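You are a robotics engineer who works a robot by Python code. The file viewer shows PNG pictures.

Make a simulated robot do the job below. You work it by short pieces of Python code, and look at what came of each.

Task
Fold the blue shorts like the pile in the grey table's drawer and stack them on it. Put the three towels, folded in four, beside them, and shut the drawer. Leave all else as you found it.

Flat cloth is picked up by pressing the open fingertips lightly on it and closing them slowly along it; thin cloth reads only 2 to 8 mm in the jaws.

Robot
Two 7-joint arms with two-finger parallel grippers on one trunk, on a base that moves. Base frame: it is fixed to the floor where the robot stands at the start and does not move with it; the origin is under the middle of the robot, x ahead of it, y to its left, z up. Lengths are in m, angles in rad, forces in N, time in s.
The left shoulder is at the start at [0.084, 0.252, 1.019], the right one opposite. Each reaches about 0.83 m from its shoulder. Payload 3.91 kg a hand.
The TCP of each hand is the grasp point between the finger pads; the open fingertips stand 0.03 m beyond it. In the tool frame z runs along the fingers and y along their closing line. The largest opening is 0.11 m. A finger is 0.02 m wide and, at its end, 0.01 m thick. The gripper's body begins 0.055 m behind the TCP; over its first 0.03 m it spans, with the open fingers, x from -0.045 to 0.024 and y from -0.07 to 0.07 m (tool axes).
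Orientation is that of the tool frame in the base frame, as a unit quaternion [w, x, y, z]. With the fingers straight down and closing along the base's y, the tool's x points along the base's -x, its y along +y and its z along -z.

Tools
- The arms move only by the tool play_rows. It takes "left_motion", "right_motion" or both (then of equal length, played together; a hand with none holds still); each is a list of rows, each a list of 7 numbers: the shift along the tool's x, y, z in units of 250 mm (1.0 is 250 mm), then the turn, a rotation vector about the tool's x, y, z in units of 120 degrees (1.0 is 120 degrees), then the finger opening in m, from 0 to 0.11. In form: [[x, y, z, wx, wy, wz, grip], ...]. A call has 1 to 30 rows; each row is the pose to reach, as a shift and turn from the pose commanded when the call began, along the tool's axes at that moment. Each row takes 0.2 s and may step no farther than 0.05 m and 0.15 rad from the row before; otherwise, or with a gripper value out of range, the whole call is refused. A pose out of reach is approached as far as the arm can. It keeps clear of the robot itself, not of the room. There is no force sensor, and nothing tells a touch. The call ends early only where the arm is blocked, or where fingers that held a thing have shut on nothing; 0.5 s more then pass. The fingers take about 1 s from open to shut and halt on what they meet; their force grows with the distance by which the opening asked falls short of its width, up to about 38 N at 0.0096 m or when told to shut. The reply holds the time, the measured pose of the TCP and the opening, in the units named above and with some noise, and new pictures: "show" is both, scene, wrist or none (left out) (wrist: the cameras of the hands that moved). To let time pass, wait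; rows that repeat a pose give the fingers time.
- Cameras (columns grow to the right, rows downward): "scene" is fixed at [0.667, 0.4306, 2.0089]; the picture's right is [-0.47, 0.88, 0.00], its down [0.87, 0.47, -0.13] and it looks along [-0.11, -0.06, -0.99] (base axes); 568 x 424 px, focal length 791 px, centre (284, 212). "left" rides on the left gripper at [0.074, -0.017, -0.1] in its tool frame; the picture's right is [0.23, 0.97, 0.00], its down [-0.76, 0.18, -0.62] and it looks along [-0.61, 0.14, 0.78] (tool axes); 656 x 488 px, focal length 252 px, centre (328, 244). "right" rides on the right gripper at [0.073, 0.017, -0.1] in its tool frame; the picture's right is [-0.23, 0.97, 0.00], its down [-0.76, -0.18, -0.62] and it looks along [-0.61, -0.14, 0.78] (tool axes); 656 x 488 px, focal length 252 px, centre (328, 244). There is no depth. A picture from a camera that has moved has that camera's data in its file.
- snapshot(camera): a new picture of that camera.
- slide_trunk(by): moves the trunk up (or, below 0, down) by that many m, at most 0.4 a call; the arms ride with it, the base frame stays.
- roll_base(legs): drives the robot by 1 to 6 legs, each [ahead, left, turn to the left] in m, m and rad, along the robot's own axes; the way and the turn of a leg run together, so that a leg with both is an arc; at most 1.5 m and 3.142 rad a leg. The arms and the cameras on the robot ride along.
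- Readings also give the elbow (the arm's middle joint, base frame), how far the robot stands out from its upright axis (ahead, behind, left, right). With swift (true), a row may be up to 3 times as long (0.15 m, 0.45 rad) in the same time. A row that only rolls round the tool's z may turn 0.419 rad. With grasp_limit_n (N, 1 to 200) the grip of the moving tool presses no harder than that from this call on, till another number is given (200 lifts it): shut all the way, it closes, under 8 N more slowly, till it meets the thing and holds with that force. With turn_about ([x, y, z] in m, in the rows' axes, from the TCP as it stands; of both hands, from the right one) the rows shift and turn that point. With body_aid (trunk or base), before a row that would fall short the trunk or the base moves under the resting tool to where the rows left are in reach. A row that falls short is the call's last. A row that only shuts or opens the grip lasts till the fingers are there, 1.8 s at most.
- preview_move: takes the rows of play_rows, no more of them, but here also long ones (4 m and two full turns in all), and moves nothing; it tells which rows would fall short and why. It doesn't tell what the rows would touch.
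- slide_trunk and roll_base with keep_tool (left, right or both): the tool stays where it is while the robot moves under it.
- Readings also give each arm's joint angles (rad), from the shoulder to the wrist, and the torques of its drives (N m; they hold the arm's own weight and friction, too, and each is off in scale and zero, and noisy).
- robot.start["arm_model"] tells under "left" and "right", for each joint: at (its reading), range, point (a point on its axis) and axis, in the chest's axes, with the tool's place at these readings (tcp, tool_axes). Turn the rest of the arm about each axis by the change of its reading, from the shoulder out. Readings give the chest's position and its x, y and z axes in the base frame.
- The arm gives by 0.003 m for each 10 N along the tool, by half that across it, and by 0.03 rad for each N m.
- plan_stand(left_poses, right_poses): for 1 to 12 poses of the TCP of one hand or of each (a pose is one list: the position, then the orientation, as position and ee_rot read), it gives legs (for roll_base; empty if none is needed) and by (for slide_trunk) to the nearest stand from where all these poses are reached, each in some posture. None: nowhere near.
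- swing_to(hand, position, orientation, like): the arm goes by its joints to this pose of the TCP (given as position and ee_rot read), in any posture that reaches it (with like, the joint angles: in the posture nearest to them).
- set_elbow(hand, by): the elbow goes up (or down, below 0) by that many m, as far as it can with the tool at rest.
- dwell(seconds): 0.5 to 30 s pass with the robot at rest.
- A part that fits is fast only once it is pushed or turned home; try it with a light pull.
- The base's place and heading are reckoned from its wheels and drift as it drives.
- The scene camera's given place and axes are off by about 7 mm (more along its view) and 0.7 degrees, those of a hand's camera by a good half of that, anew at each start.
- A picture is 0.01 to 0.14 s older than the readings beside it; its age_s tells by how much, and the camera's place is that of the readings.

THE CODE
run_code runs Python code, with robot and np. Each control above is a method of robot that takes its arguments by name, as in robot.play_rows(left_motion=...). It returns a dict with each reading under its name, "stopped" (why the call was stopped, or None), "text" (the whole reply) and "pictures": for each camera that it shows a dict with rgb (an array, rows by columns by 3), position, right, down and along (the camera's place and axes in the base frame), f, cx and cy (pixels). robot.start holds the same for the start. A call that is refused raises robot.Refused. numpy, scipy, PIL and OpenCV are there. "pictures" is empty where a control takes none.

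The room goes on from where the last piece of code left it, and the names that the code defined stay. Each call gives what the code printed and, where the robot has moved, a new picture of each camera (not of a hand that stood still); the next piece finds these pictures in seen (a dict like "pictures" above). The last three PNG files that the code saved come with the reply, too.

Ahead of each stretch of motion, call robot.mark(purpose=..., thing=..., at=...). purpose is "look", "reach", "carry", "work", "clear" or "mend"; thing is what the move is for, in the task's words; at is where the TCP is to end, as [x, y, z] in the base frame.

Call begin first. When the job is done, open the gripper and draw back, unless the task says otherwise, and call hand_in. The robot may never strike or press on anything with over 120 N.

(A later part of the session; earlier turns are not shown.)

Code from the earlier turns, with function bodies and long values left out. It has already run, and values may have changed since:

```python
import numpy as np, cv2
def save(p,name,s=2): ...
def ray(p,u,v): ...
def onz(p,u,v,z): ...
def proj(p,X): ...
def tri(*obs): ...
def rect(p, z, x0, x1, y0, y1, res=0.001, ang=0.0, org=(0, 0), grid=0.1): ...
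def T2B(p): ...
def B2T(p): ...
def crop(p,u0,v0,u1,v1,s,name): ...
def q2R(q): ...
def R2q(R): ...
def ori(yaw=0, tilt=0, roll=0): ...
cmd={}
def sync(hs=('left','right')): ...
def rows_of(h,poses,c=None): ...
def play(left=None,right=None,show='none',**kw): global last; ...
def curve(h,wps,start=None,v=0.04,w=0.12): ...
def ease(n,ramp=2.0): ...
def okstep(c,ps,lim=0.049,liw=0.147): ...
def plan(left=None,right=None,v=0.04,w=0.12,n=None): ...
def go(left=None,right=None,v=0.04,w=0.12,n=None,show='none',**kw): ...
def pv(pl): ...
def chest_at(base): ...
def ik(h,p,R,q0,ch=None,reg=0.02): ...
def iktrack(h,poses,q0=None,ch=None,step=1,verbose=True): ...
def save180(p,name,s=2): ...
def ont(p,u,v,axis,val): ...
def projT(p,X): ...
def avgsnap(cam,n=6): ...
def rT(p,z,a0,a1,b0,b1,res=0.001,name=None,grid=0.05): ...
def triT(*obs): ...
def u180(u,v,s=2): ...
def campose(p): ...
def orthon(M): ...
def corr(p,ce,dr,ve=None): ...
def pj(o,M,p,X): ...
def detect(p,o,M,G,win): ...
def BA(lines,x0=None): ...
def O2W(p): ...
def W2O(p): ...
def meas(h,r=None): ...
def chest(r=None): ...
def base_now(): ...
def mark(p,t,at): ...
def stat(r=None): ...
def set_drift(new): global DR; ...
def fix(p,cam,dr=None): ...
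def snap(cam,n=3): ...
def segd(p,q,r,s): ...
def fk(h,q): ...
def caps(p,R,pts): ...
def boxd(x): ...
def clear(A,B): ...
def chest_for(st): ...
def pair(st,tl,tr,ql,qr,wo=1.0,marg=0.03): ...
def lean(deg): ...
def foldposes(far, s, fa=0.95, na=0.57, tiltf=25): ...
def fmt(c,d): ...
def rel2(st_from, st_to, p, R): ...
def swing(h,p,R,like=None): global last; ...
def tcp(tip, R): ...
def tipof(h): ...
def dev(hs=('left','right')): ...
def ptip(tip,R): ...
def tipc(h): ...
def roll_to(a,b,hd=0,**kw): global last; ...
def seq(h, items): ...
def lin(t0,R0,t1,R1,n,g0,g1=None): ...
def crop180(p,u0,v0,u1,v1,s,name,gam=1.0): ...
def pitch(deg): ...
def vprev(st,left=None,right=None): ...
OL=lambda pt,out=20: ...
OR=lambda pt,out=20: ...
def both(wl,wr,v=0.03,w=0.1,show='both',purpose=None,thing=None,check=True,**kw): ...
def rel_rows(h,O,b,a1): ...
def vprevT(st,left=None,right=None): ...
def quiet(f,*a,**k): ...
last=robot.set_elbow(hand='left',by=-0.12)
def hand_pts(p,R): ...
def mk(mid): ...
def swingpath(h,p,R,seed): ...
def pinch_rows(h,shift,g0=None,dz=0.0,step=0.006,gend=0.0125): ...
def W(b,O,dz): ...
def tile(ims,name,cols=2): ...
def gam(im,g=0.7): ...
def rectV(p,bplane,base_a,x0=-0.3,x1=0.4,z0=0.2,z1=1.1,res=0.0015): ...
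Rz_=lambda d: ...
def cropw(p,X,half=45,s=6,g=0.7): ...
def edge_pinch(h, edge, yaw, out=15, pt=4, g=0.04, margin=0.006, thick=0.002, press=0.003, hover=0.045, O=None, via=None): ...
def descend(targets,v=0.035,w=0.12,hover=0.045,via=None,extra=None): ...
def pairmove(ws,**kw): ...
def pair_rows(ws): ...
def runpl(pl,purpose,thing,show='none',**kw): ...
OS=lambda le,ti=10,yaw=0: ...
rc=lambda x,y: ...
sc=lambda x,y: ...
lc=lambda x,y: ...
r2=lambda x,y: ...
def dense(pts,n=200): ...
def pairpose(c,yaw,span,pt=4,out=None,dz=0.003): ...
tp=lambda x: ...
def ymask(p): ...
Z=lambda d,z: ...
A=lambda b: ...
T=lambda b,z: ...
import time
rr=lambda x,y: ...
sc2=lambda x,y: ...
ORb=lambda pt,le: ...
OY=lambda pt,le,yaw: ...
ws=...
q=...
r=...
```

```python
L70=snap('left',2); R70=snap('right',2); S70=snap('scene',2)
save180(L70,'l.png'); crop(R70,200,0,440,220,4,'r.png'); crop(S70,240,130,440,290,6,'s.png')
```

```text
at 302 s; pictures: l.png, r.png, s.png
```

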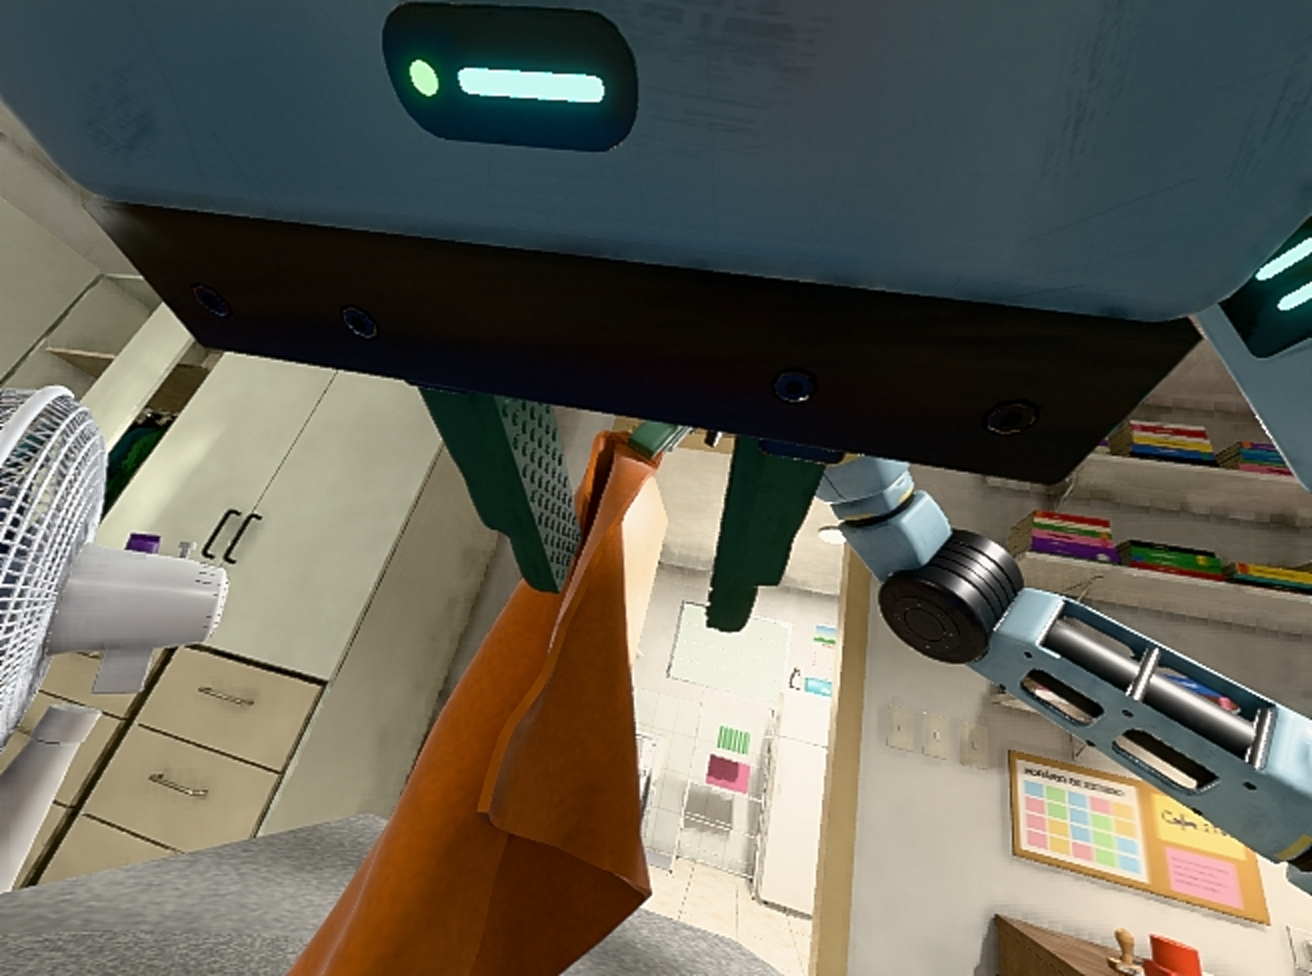

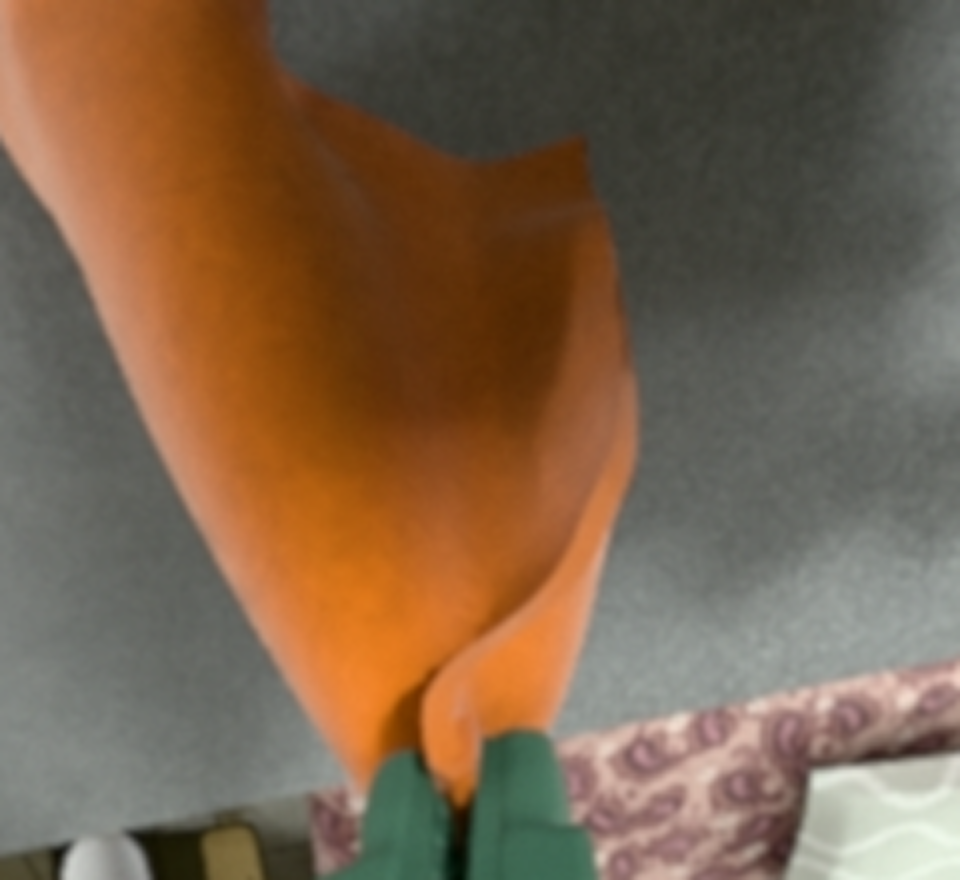

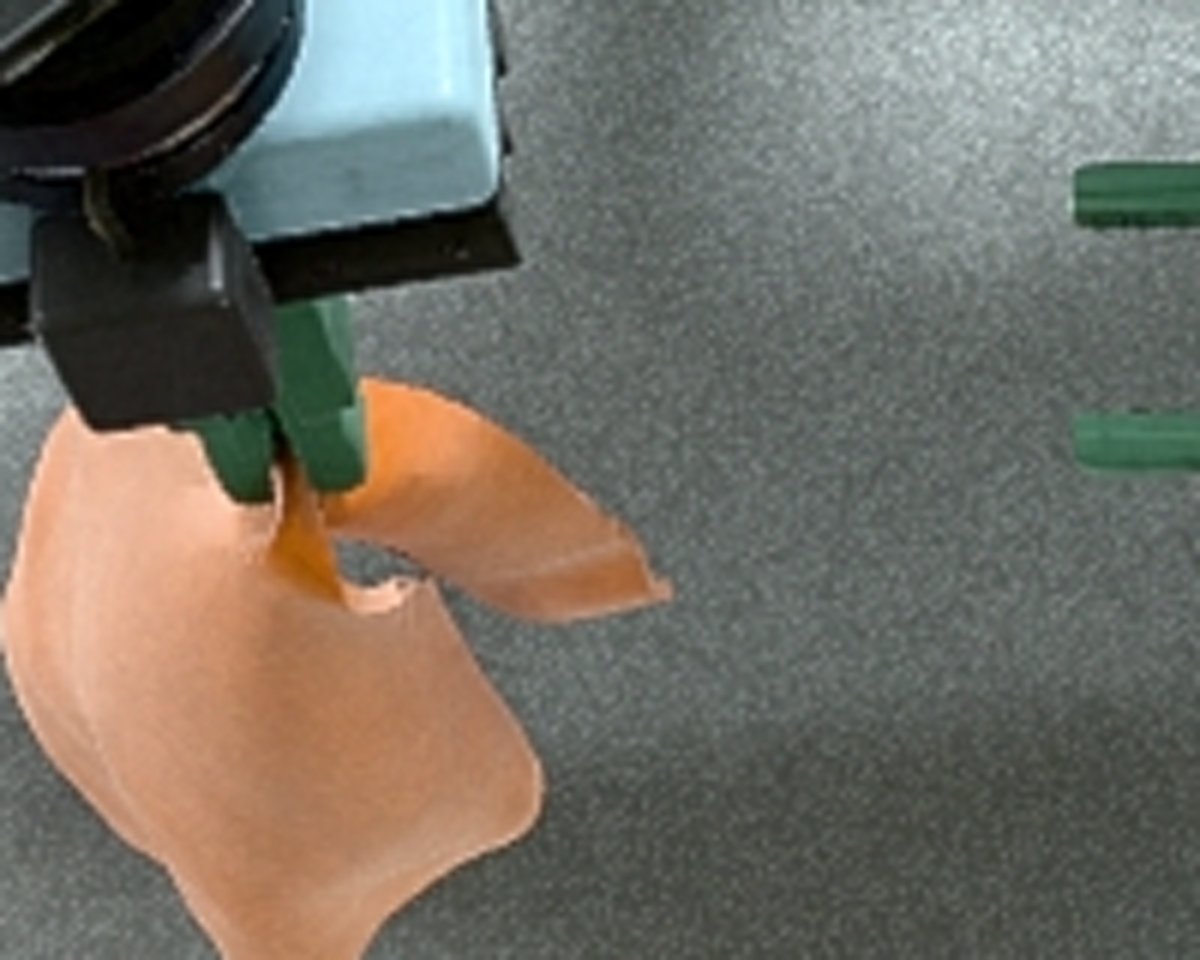

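```python
L71=snap('left',2); R71=snap('right',2); S71=snap('scene',2)
sc3=lambda x,y:(240+x/6,130+y/6); rr3=lambda x,y:(200+x/4,y/4)
print('corner',triT((L70,*r2(483,810)),(R70,*rr3(585,140)),(S70,*sc3(670,595))))
print('edge1',triT((L70,*r2(497,745)),(R70,*rr3(600,208)),(S70,*sc3(628,538))))
print('edge2',triT((L70,*r2(550,660)),(R70,*rr3(632,400))))
print('hem',triT((R70,*rr3(480,165)),(S70,*sc3(560,622))))
for uv in ((495,826),(540,842),(590,865),(645,893)): print([ont(L70,*r2(*uv),2,z).round(3) for z in (0.93,0.945,0.96)])
tile([cv2.resize(x['rgb'][0:200,310:490][::-1,::-1],None,fx=3.5,fy=3.5,interpolation=cv2.INTER_CUBIC) for x in (L70,L71)],'l.png'); crop(S71,240,130,440,310,5,'s.png')
```

```text
corner (array([0.6627, 0.2127, 0.9671]), [0.0014, 0.0027, 0.0017])
edge1 (array([0.6627, 0.2057, 0.9915]), [0.0064, 0.0039, 0.009])
edge2 (array([0.6734, 0.1974, 1.0339]), [0.0149, 0.0149])
hem (array([0.6702, 0.1897, 0.9471]), [0.0005, 0.0005])
[array([0.71 , 0.074, 0.93 ]), array([0.687, 0.134, 0.945]), array([0.664, 0.195, 0.96 ])]
[array([0.679, 0.077, 0.93 ]), array([0.661, 0.137, 0.945]), array([0.644, 0.197, 0.96 ])]
[array([0.644, 0.089, 0.93 ]), array([0.632, 0.147, 0.945]), array([0.621, 0.205, 0.96 ])]
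[array([0.609, 0.105, 0.93 ]), array([0.604, 0.16 , 0.945]), array([0.598, 0.215, 0.96 ])]
at 302 s; pictures: l.png, s.png
```

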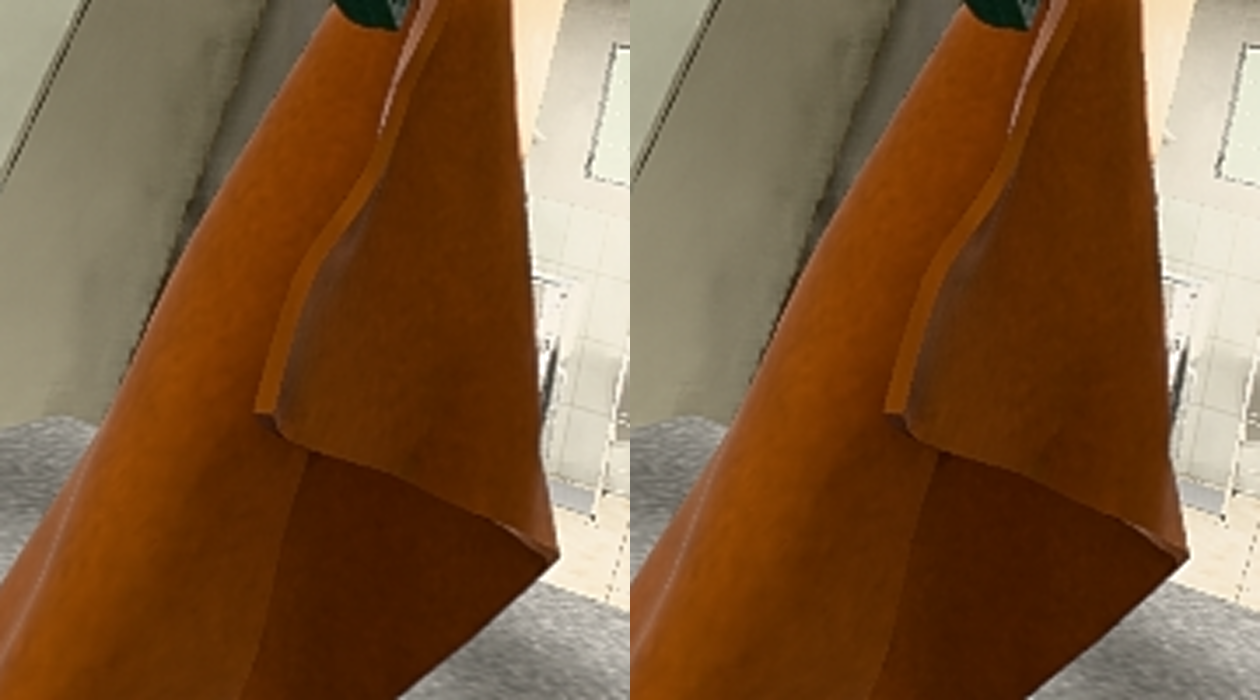

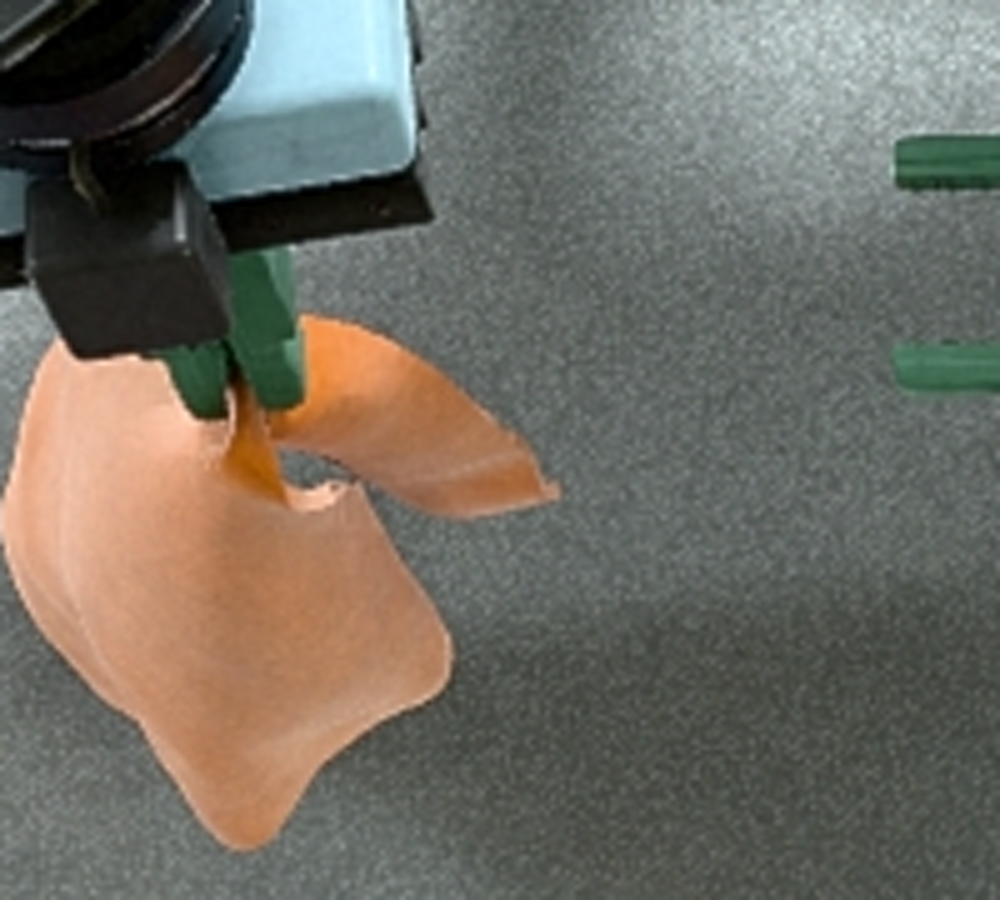

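```python
Og=ori(-92,80,0)
r=both([((0.655,0.262,1.0),ori(-90,79,0),0.032),((0.662,0.228,0.985),Og,0.028)],None,v=0.028,w=0.1,purpose='reach',thing='orange towel',show='none'); stat()
L72=snap('left',2); R72=snap('right',2); S72=snap('scene',2)
crop180(L72,240,60,440,290,4,'l.png',0.8); crop(R72,280,0,460,150,5,'r.png'); crop(S72,280,170,440,290,6,'s.png')
```

```text
6 rows: every row is in reach
t 304.1 stopped: None
  left [0.6627 0.2576 0.9906] cmd [0.663  0.2575 0.9902] z [-0.03 -0.98 -0.18] w 0.0278 q [1.873, 0.408, -1.035, 1.265, 2.313, -0.993, -1.087] elb [0.43 0.62 0.95]
  right [0.6593 0.1233 1.1967] cmd [0.6601 0.1222 1.1952] z [ 0.33  0.26 -0.91] w 0.0041 q [2.648, 0.346, -1.243, 1.005, 1.679, -1.782, 0.583] elb [ 0.41 -0.08  1.18]
  base [0.0389 0.2595] 0.4 chest [0.1054 0.2581 1.036 ] out [0.68, 0.32, 0.44, 0.42]
at 304 s; pictures: scene, left, l.png, r.png, s.png
```

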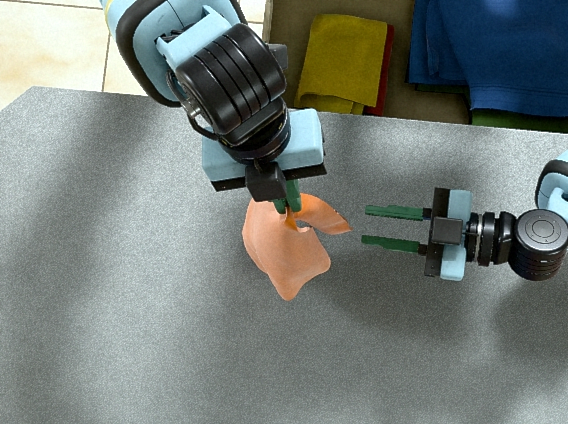

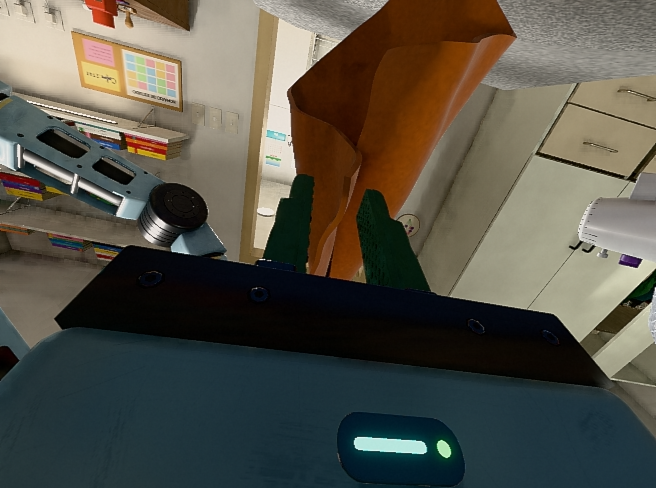

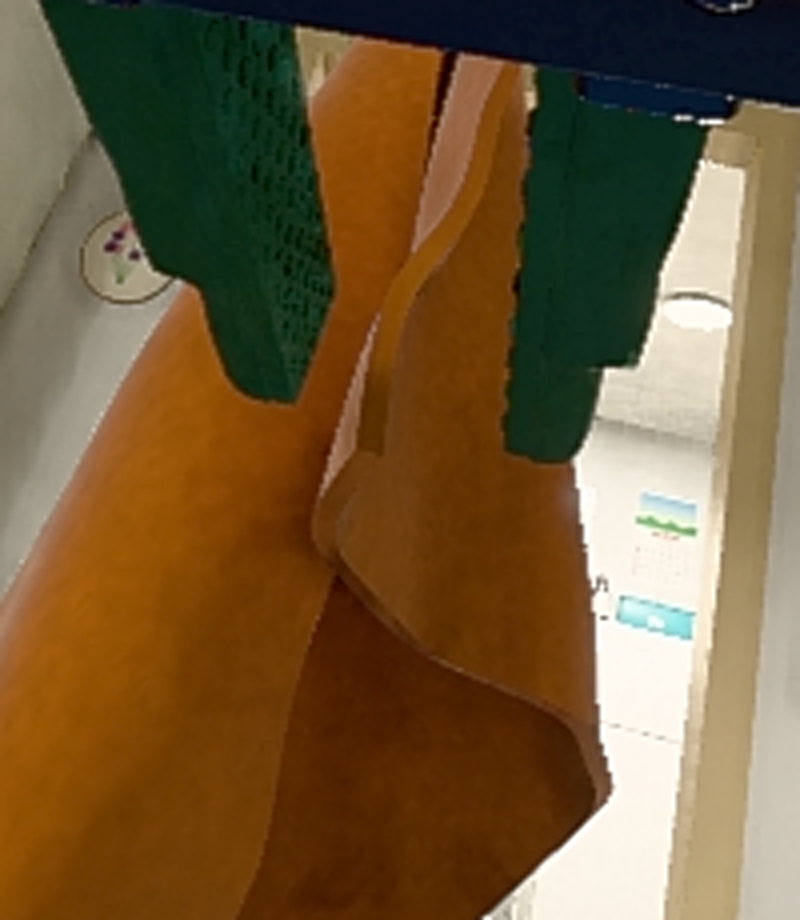

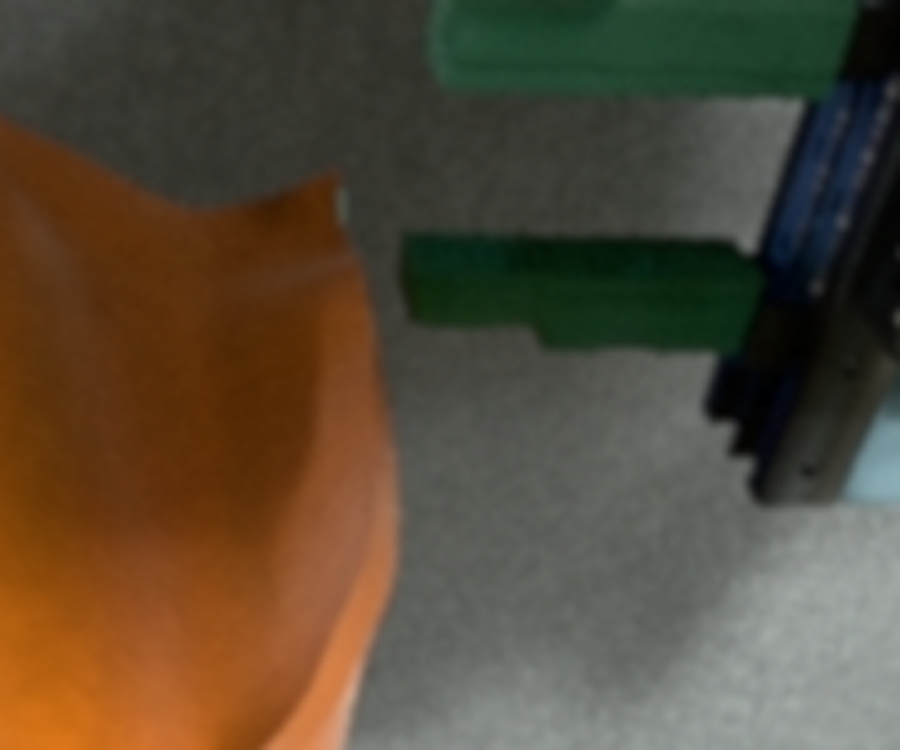

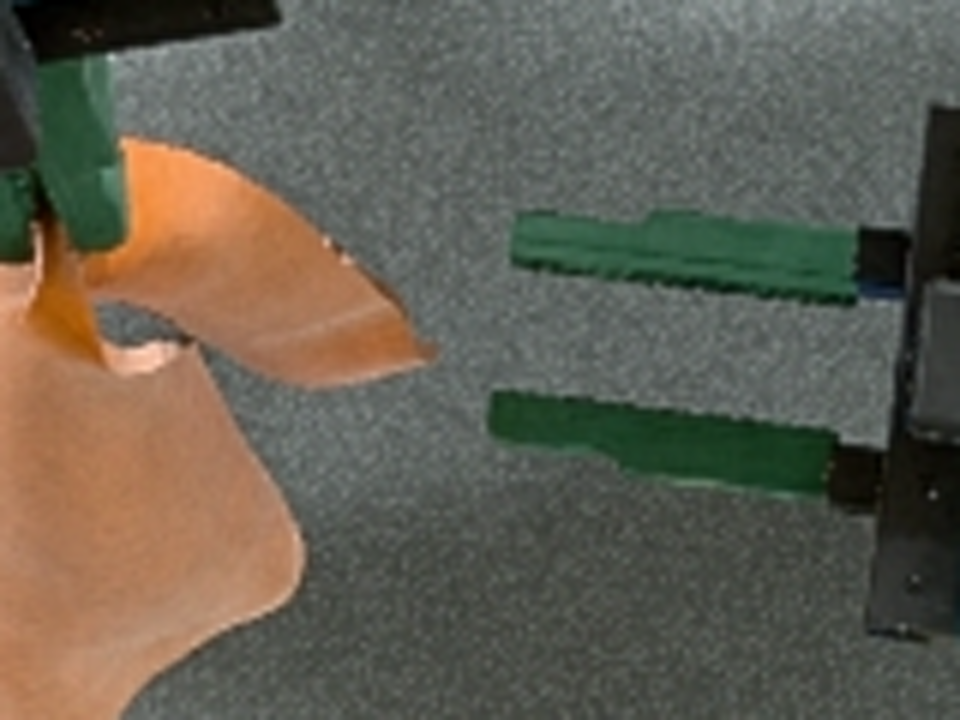

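```python
X,e_=triT((L72,346,175.3),(S72,280+437/6,170+353/6),(R72,280+338/5,175/5)); print(X,e_)
T1=X+np.array([0.001,-0.031,0.011]); print(T1)
it=lin(tipc('left'),Og,T1,Og,3,0.028,0.026)+[(T1,Og,0.016),(T1,Og,0.0),(T1,Og,0.0),(T1,Og,0.0)]
r=runpl({'left':seq('left',it)},'reach','orange towel'); stat()
L73=snap('left',2); R73=snap('right',2); S73=snap('scene',2)
crop180(L73,240,60,440,290,4,'l.png',0.8); crop(R73,280,0,460,150,5,'r.png'); crop(S73,280,170,440,290,6,'s.png')
print(np.linalg.norm(tipc('left')-tipc('right')))
```

```text
[0.6624 0.2142 0.9671] [0.0013, 0.0015, 0.0024]
[0.6634 0.1832 0.9781]
7 rows: every row is in reach
t 306.4 stopped: None
  left [0.664  0.2132 0.984 ] cmd [0.6644 0.2128 0.9833] z [-0.03 -0.98 -0.18] w 0.003 q [1.874, 0.307, -1.047, 1.211, 2.262, -0.953, -1.077] elb [0.44 0.59 0.94]
  right [0.6594 0.1232 1.1967] cmd [0.6601 0.1222 1.1952] z [ 0.33  0.26 -0.91] w 0.0041 q [2.648, 0.346, -1.243, 1.005, 1.679, -1.782, 0.583] elb [ 0.41 -0.08  1.18]
  base [0.0389 0.2595] 0.4 chest [0.1054 0.2581 1.036 ] out [0.69, 0.32, 0.41, 0.42]
0.19731009106931632
at 307 s; pictures: scene, left, l.png, r.png, s.png
```

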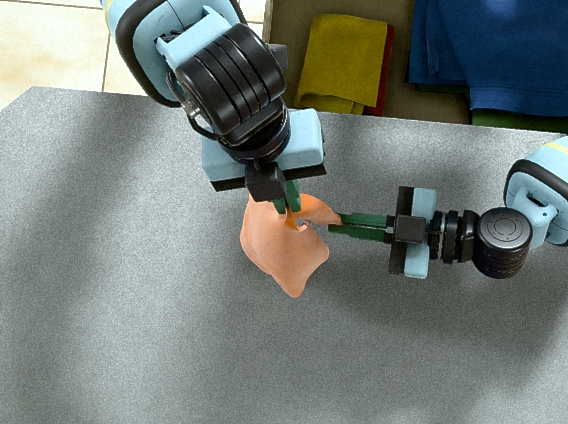

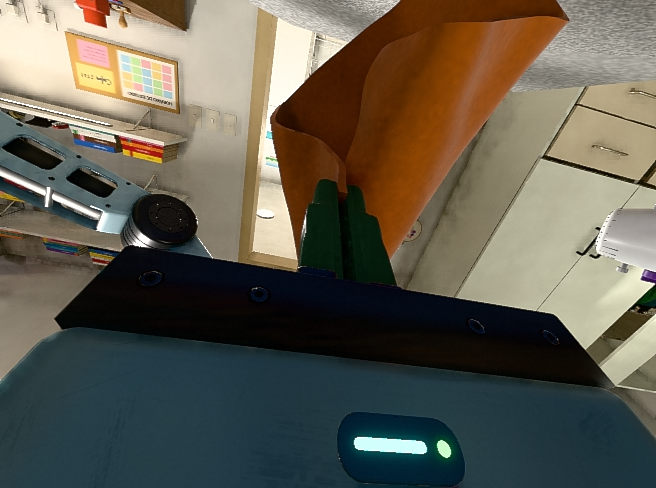

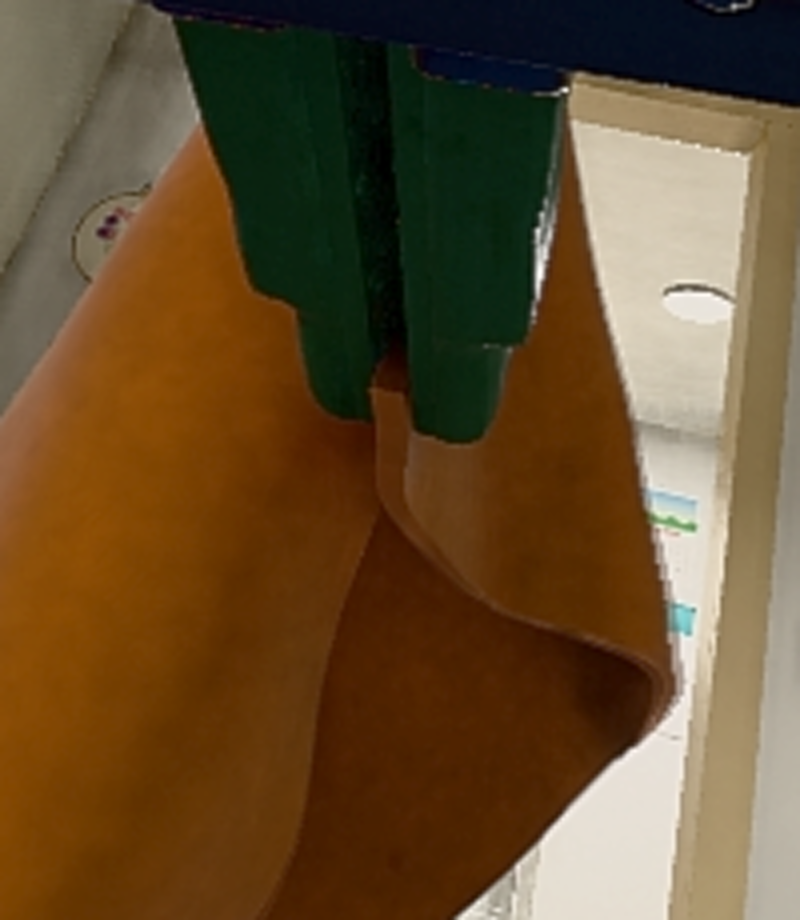

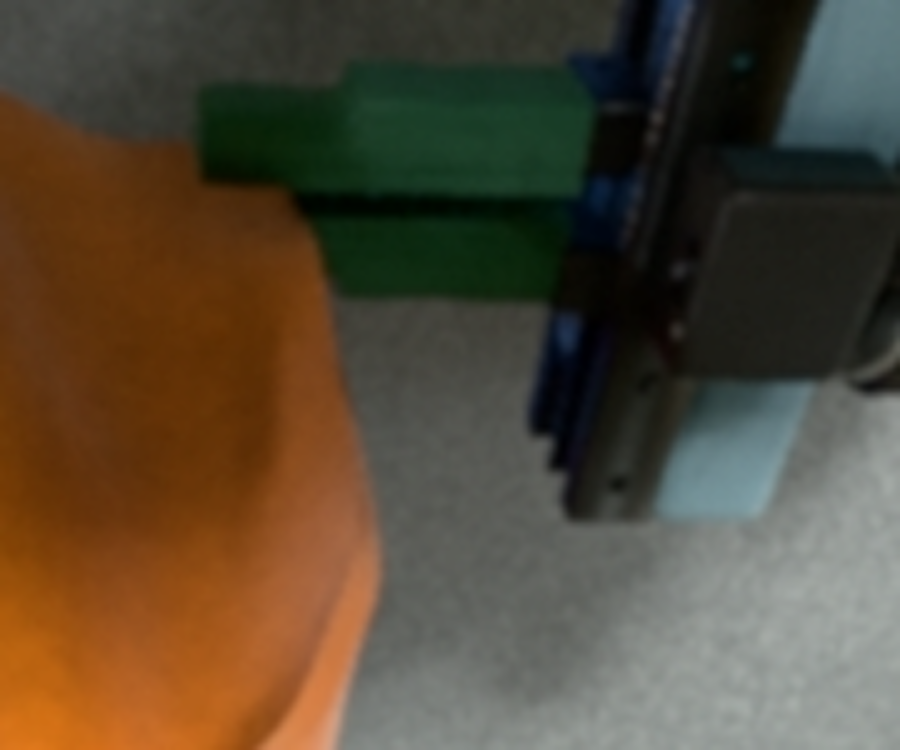

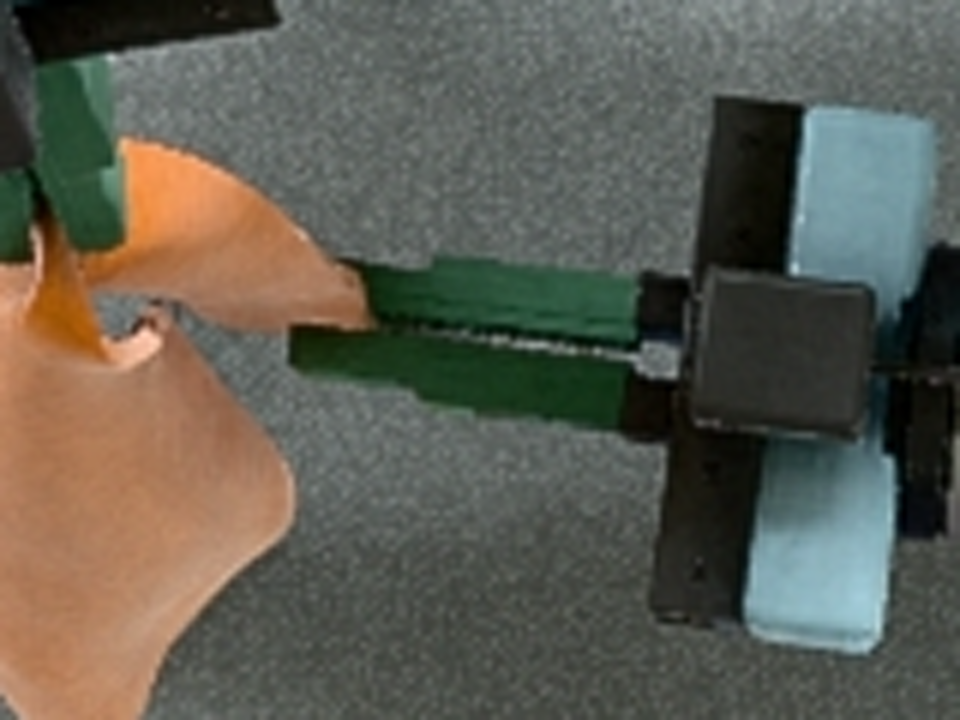

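```python
OUTS={'left':10,'right':55}
def pairpose(c,yaw,span,pt=4,le=None,dz=0.003):
    e=np.array([-np.sin(np.radians(yaw)),np.cos(np.radians(yaw)),0])*span/2; c=np.array(c,float)
    return (c+e+[0,0,dz],Rz_(yaw)*OL(pt,OUTS['left'])),(c-e+[0,0,0.008],Rz_(yaw)*ORb(pt,OUTS['right'] if le is None else le))
PL,PR=pairpose((0.69,0.232,1.155),0,0.196,22)
wl=[((0.668,0.25,1.017),pitch(5)*ori(-91,58,0)),((0.68,0.303,1.085),OL(14,32)),PL]
wr=[((0.675,0.131,1.167),OY(20,28,-25)),((0.682,0.132,1.165),OY(21,42,-58)),PR]
pl=plan(left=[(ptip(*x),x[1],None) for x in wl],right=[(ptip(*x),x[1],None) for x in wr],v=0.03,w=0.11)
tp=lambda x:x[0]+x[1].apply([0,0,0.025])
print([float(round(np.linalg.norm(tp(a)-tp(b)),3)) for a,b in zip(pl['left'],pl['right'])], np.linalg.norm(tp(cmd['left'])-tp(cmd['right'])))
q=pv(pl)
```

```text
[0.202, 0.201, 0.199, 0.199, 0.198, 0.197, 0.196, 0.195, 0.195, 0.194, 0.194, 0.194, 0.194, 0.194, 0.195, 0.197, 0.199, 0.2, 0.201] 0.20252876367429054
19 rows: every row is in reach
at 307 s; pictures: scene
```

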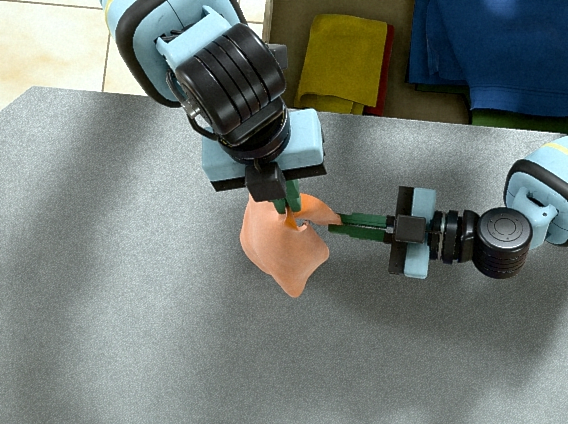

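```python
mark('work','orange towel',pl['left'][-1][0]); r=play(**pl); stat(); time.sleep(1.5)
R74=snap('right',1); L74=snap('left',1); S74=snap('scene',1)
save(R74,'r.png'); save180(L74,'l.png'); crop(S74,220,130,480,310,4,'s.png')
```

```text
t 311.4 stopped: None
  left [0.6782 0.3353 1.1854] cmd [0.6789 0.3352 1.1854] z [ 0.37 -0.17 -0.91] w 0.003 q [2.747, 0.173, -1.504, 0.857, 1.784, -1.651, -0.857] elb [0.4  0.54 1.21]
  right [0.683  0.1105 1.18  ] cmd [0.6836 0.1094 1.179 ] z [ 0.21  0.82 -0.53] w 0.0041 q [2.388, 0.545, -1.058, 1.061, 2.082, -1.412, 2.058] elb [ 0.41 -0.14  1.1 ]
  base [0.0389 0.2595] 0.4 chest [0.1052 0.2582 1.0358] out [0.69, 0.32, 0.35, 0.48]
at 313 s; pictures: scene, right, left, r.png, l.png, s.png
```

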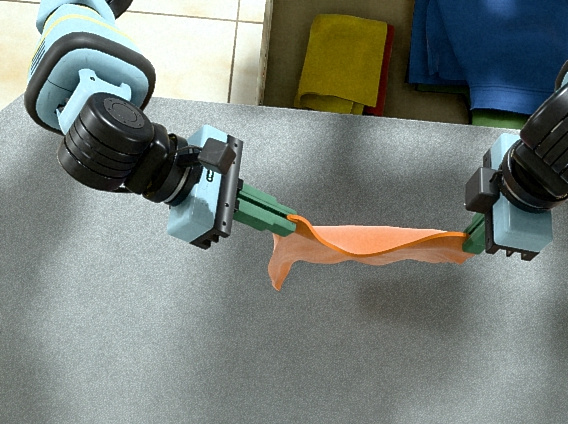

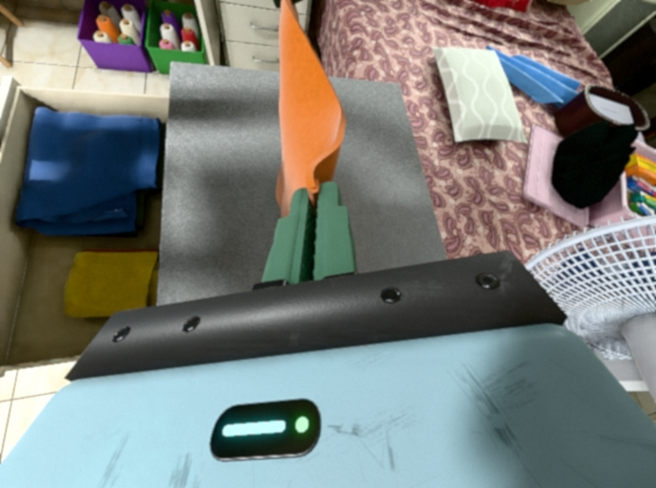

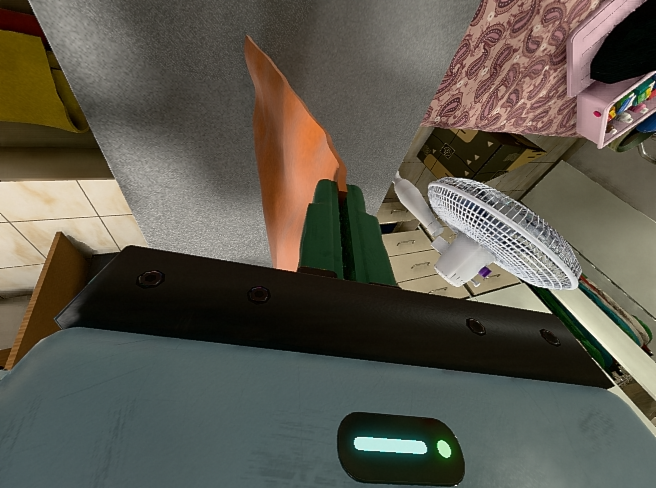

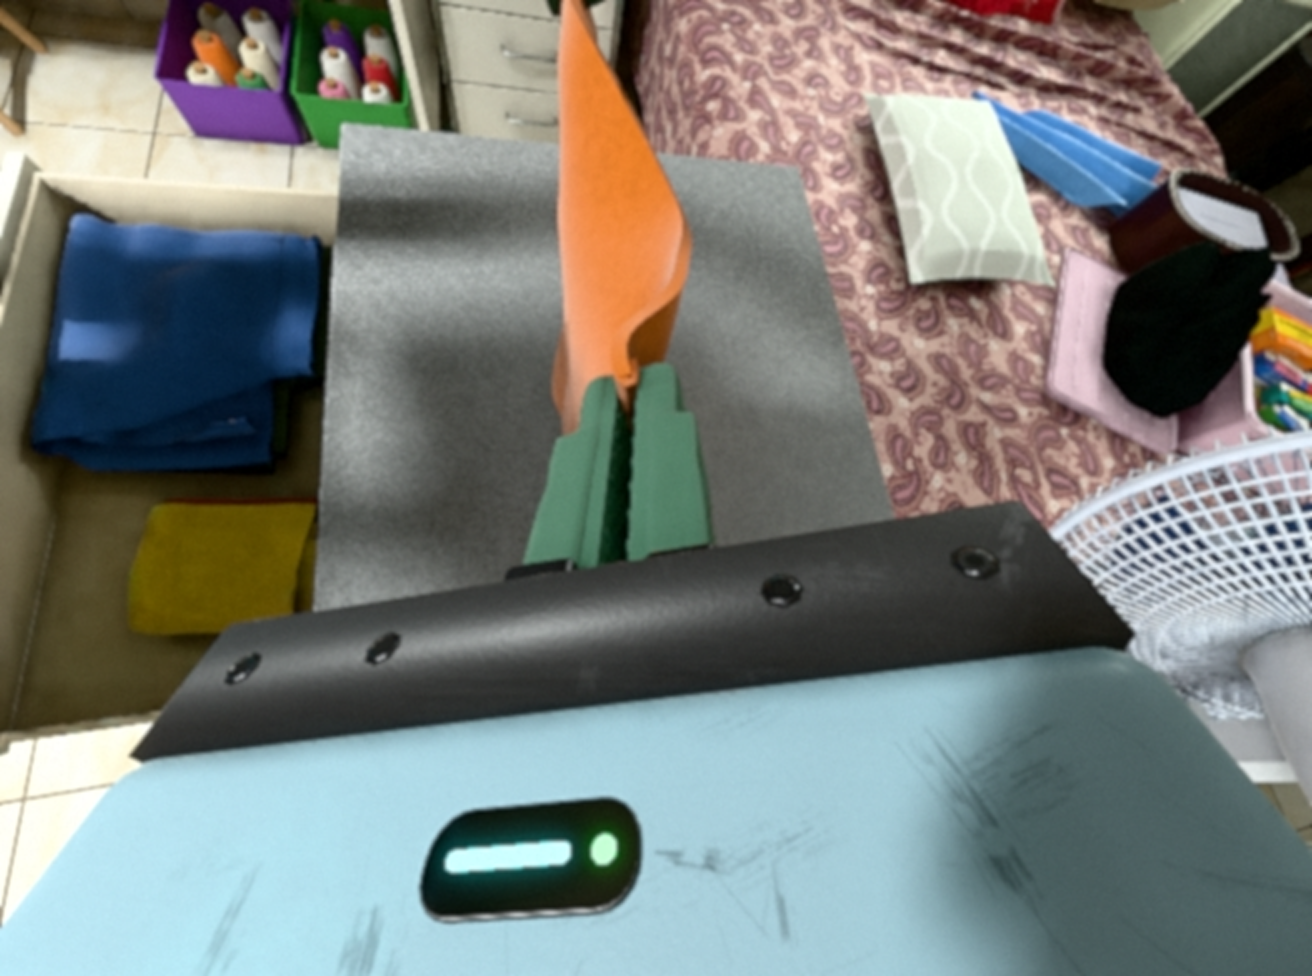

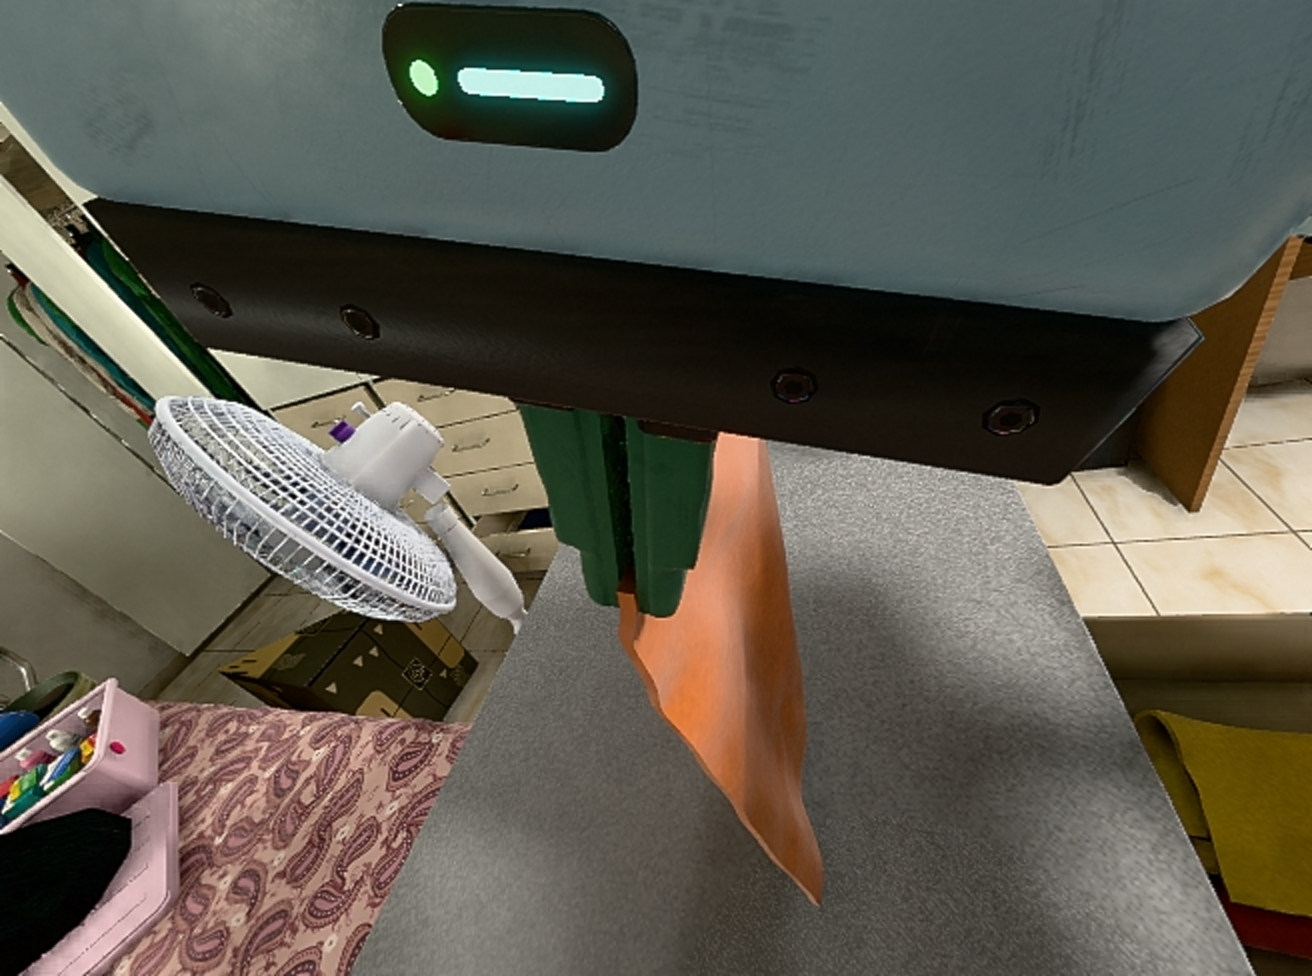

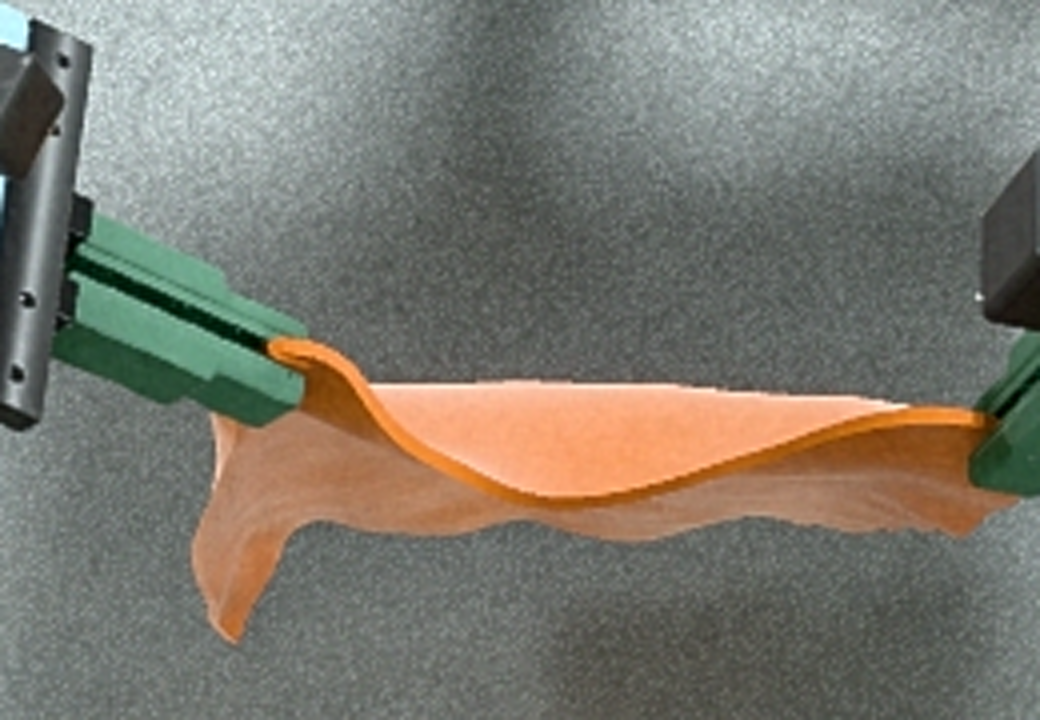

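```python
r=pairmove([((0.718,0.23,1.145),0,0.207,24,70)],v=0.02,w=0.08,purpose='work',thing='orange towel',show='none'); stat(); dev(); time.sleep(2)
R75=snap('right',1); L75=snap('left',1); S75=snap('scene',1)
tile([L75['rgb'][::-1,::-1],R75['rgb']],'l.png'); crop(S75,220,150,480,330,4,'s.png')
```

```text
5 rows: every row is in reach
t 314.4 stopped: None
  left [0.7054 0.3392 1.1753] cmd [0.706  0.3387 1.175 ] z [ 0.4  -0.17 -0.9 ] w 0.003 q [2.714, 0.133, -1.51, 0.756, 1.738, -1.609, -0.935] elb [0.41 0.53 1.2 ]
  right [0.713  0.0994 1.1642] cmd [0.7138 0.0983 1.1624] z [ 0.14  0.94 -0.31] w 0.0041 q [2.257, 0.496, -0.923, 0.885, 2.215, -1.395, 1.813] elb [ 0.42 -0.13  1.07]
  base [0.0389 0.2595] 0.4 chest [0.1053 0.2583 1.0359] out [0.73, 0.32, 0.34, 0.47]
left tip [0.7174 0.334  1.1471] dev mm [-0.6  0.5  0.3] rot [ 0.003 -0.001 -0.002] w 0.003 tq [20.24, -0.04, 4.12, -3.08, -0.24, 0.2, 0.17]
right tip [0.7172 0.1276 1.148 ] dev mm [-0.8  1.   1.8] rot [ 0.003 -0.001 -0.   ] w 0.0041 tq [19.95, -0.78, 5.5, 2.36, 0.51, 0.47, -0.06]
at 317 s; pictures: scene, right, left, l.png, s.png
```

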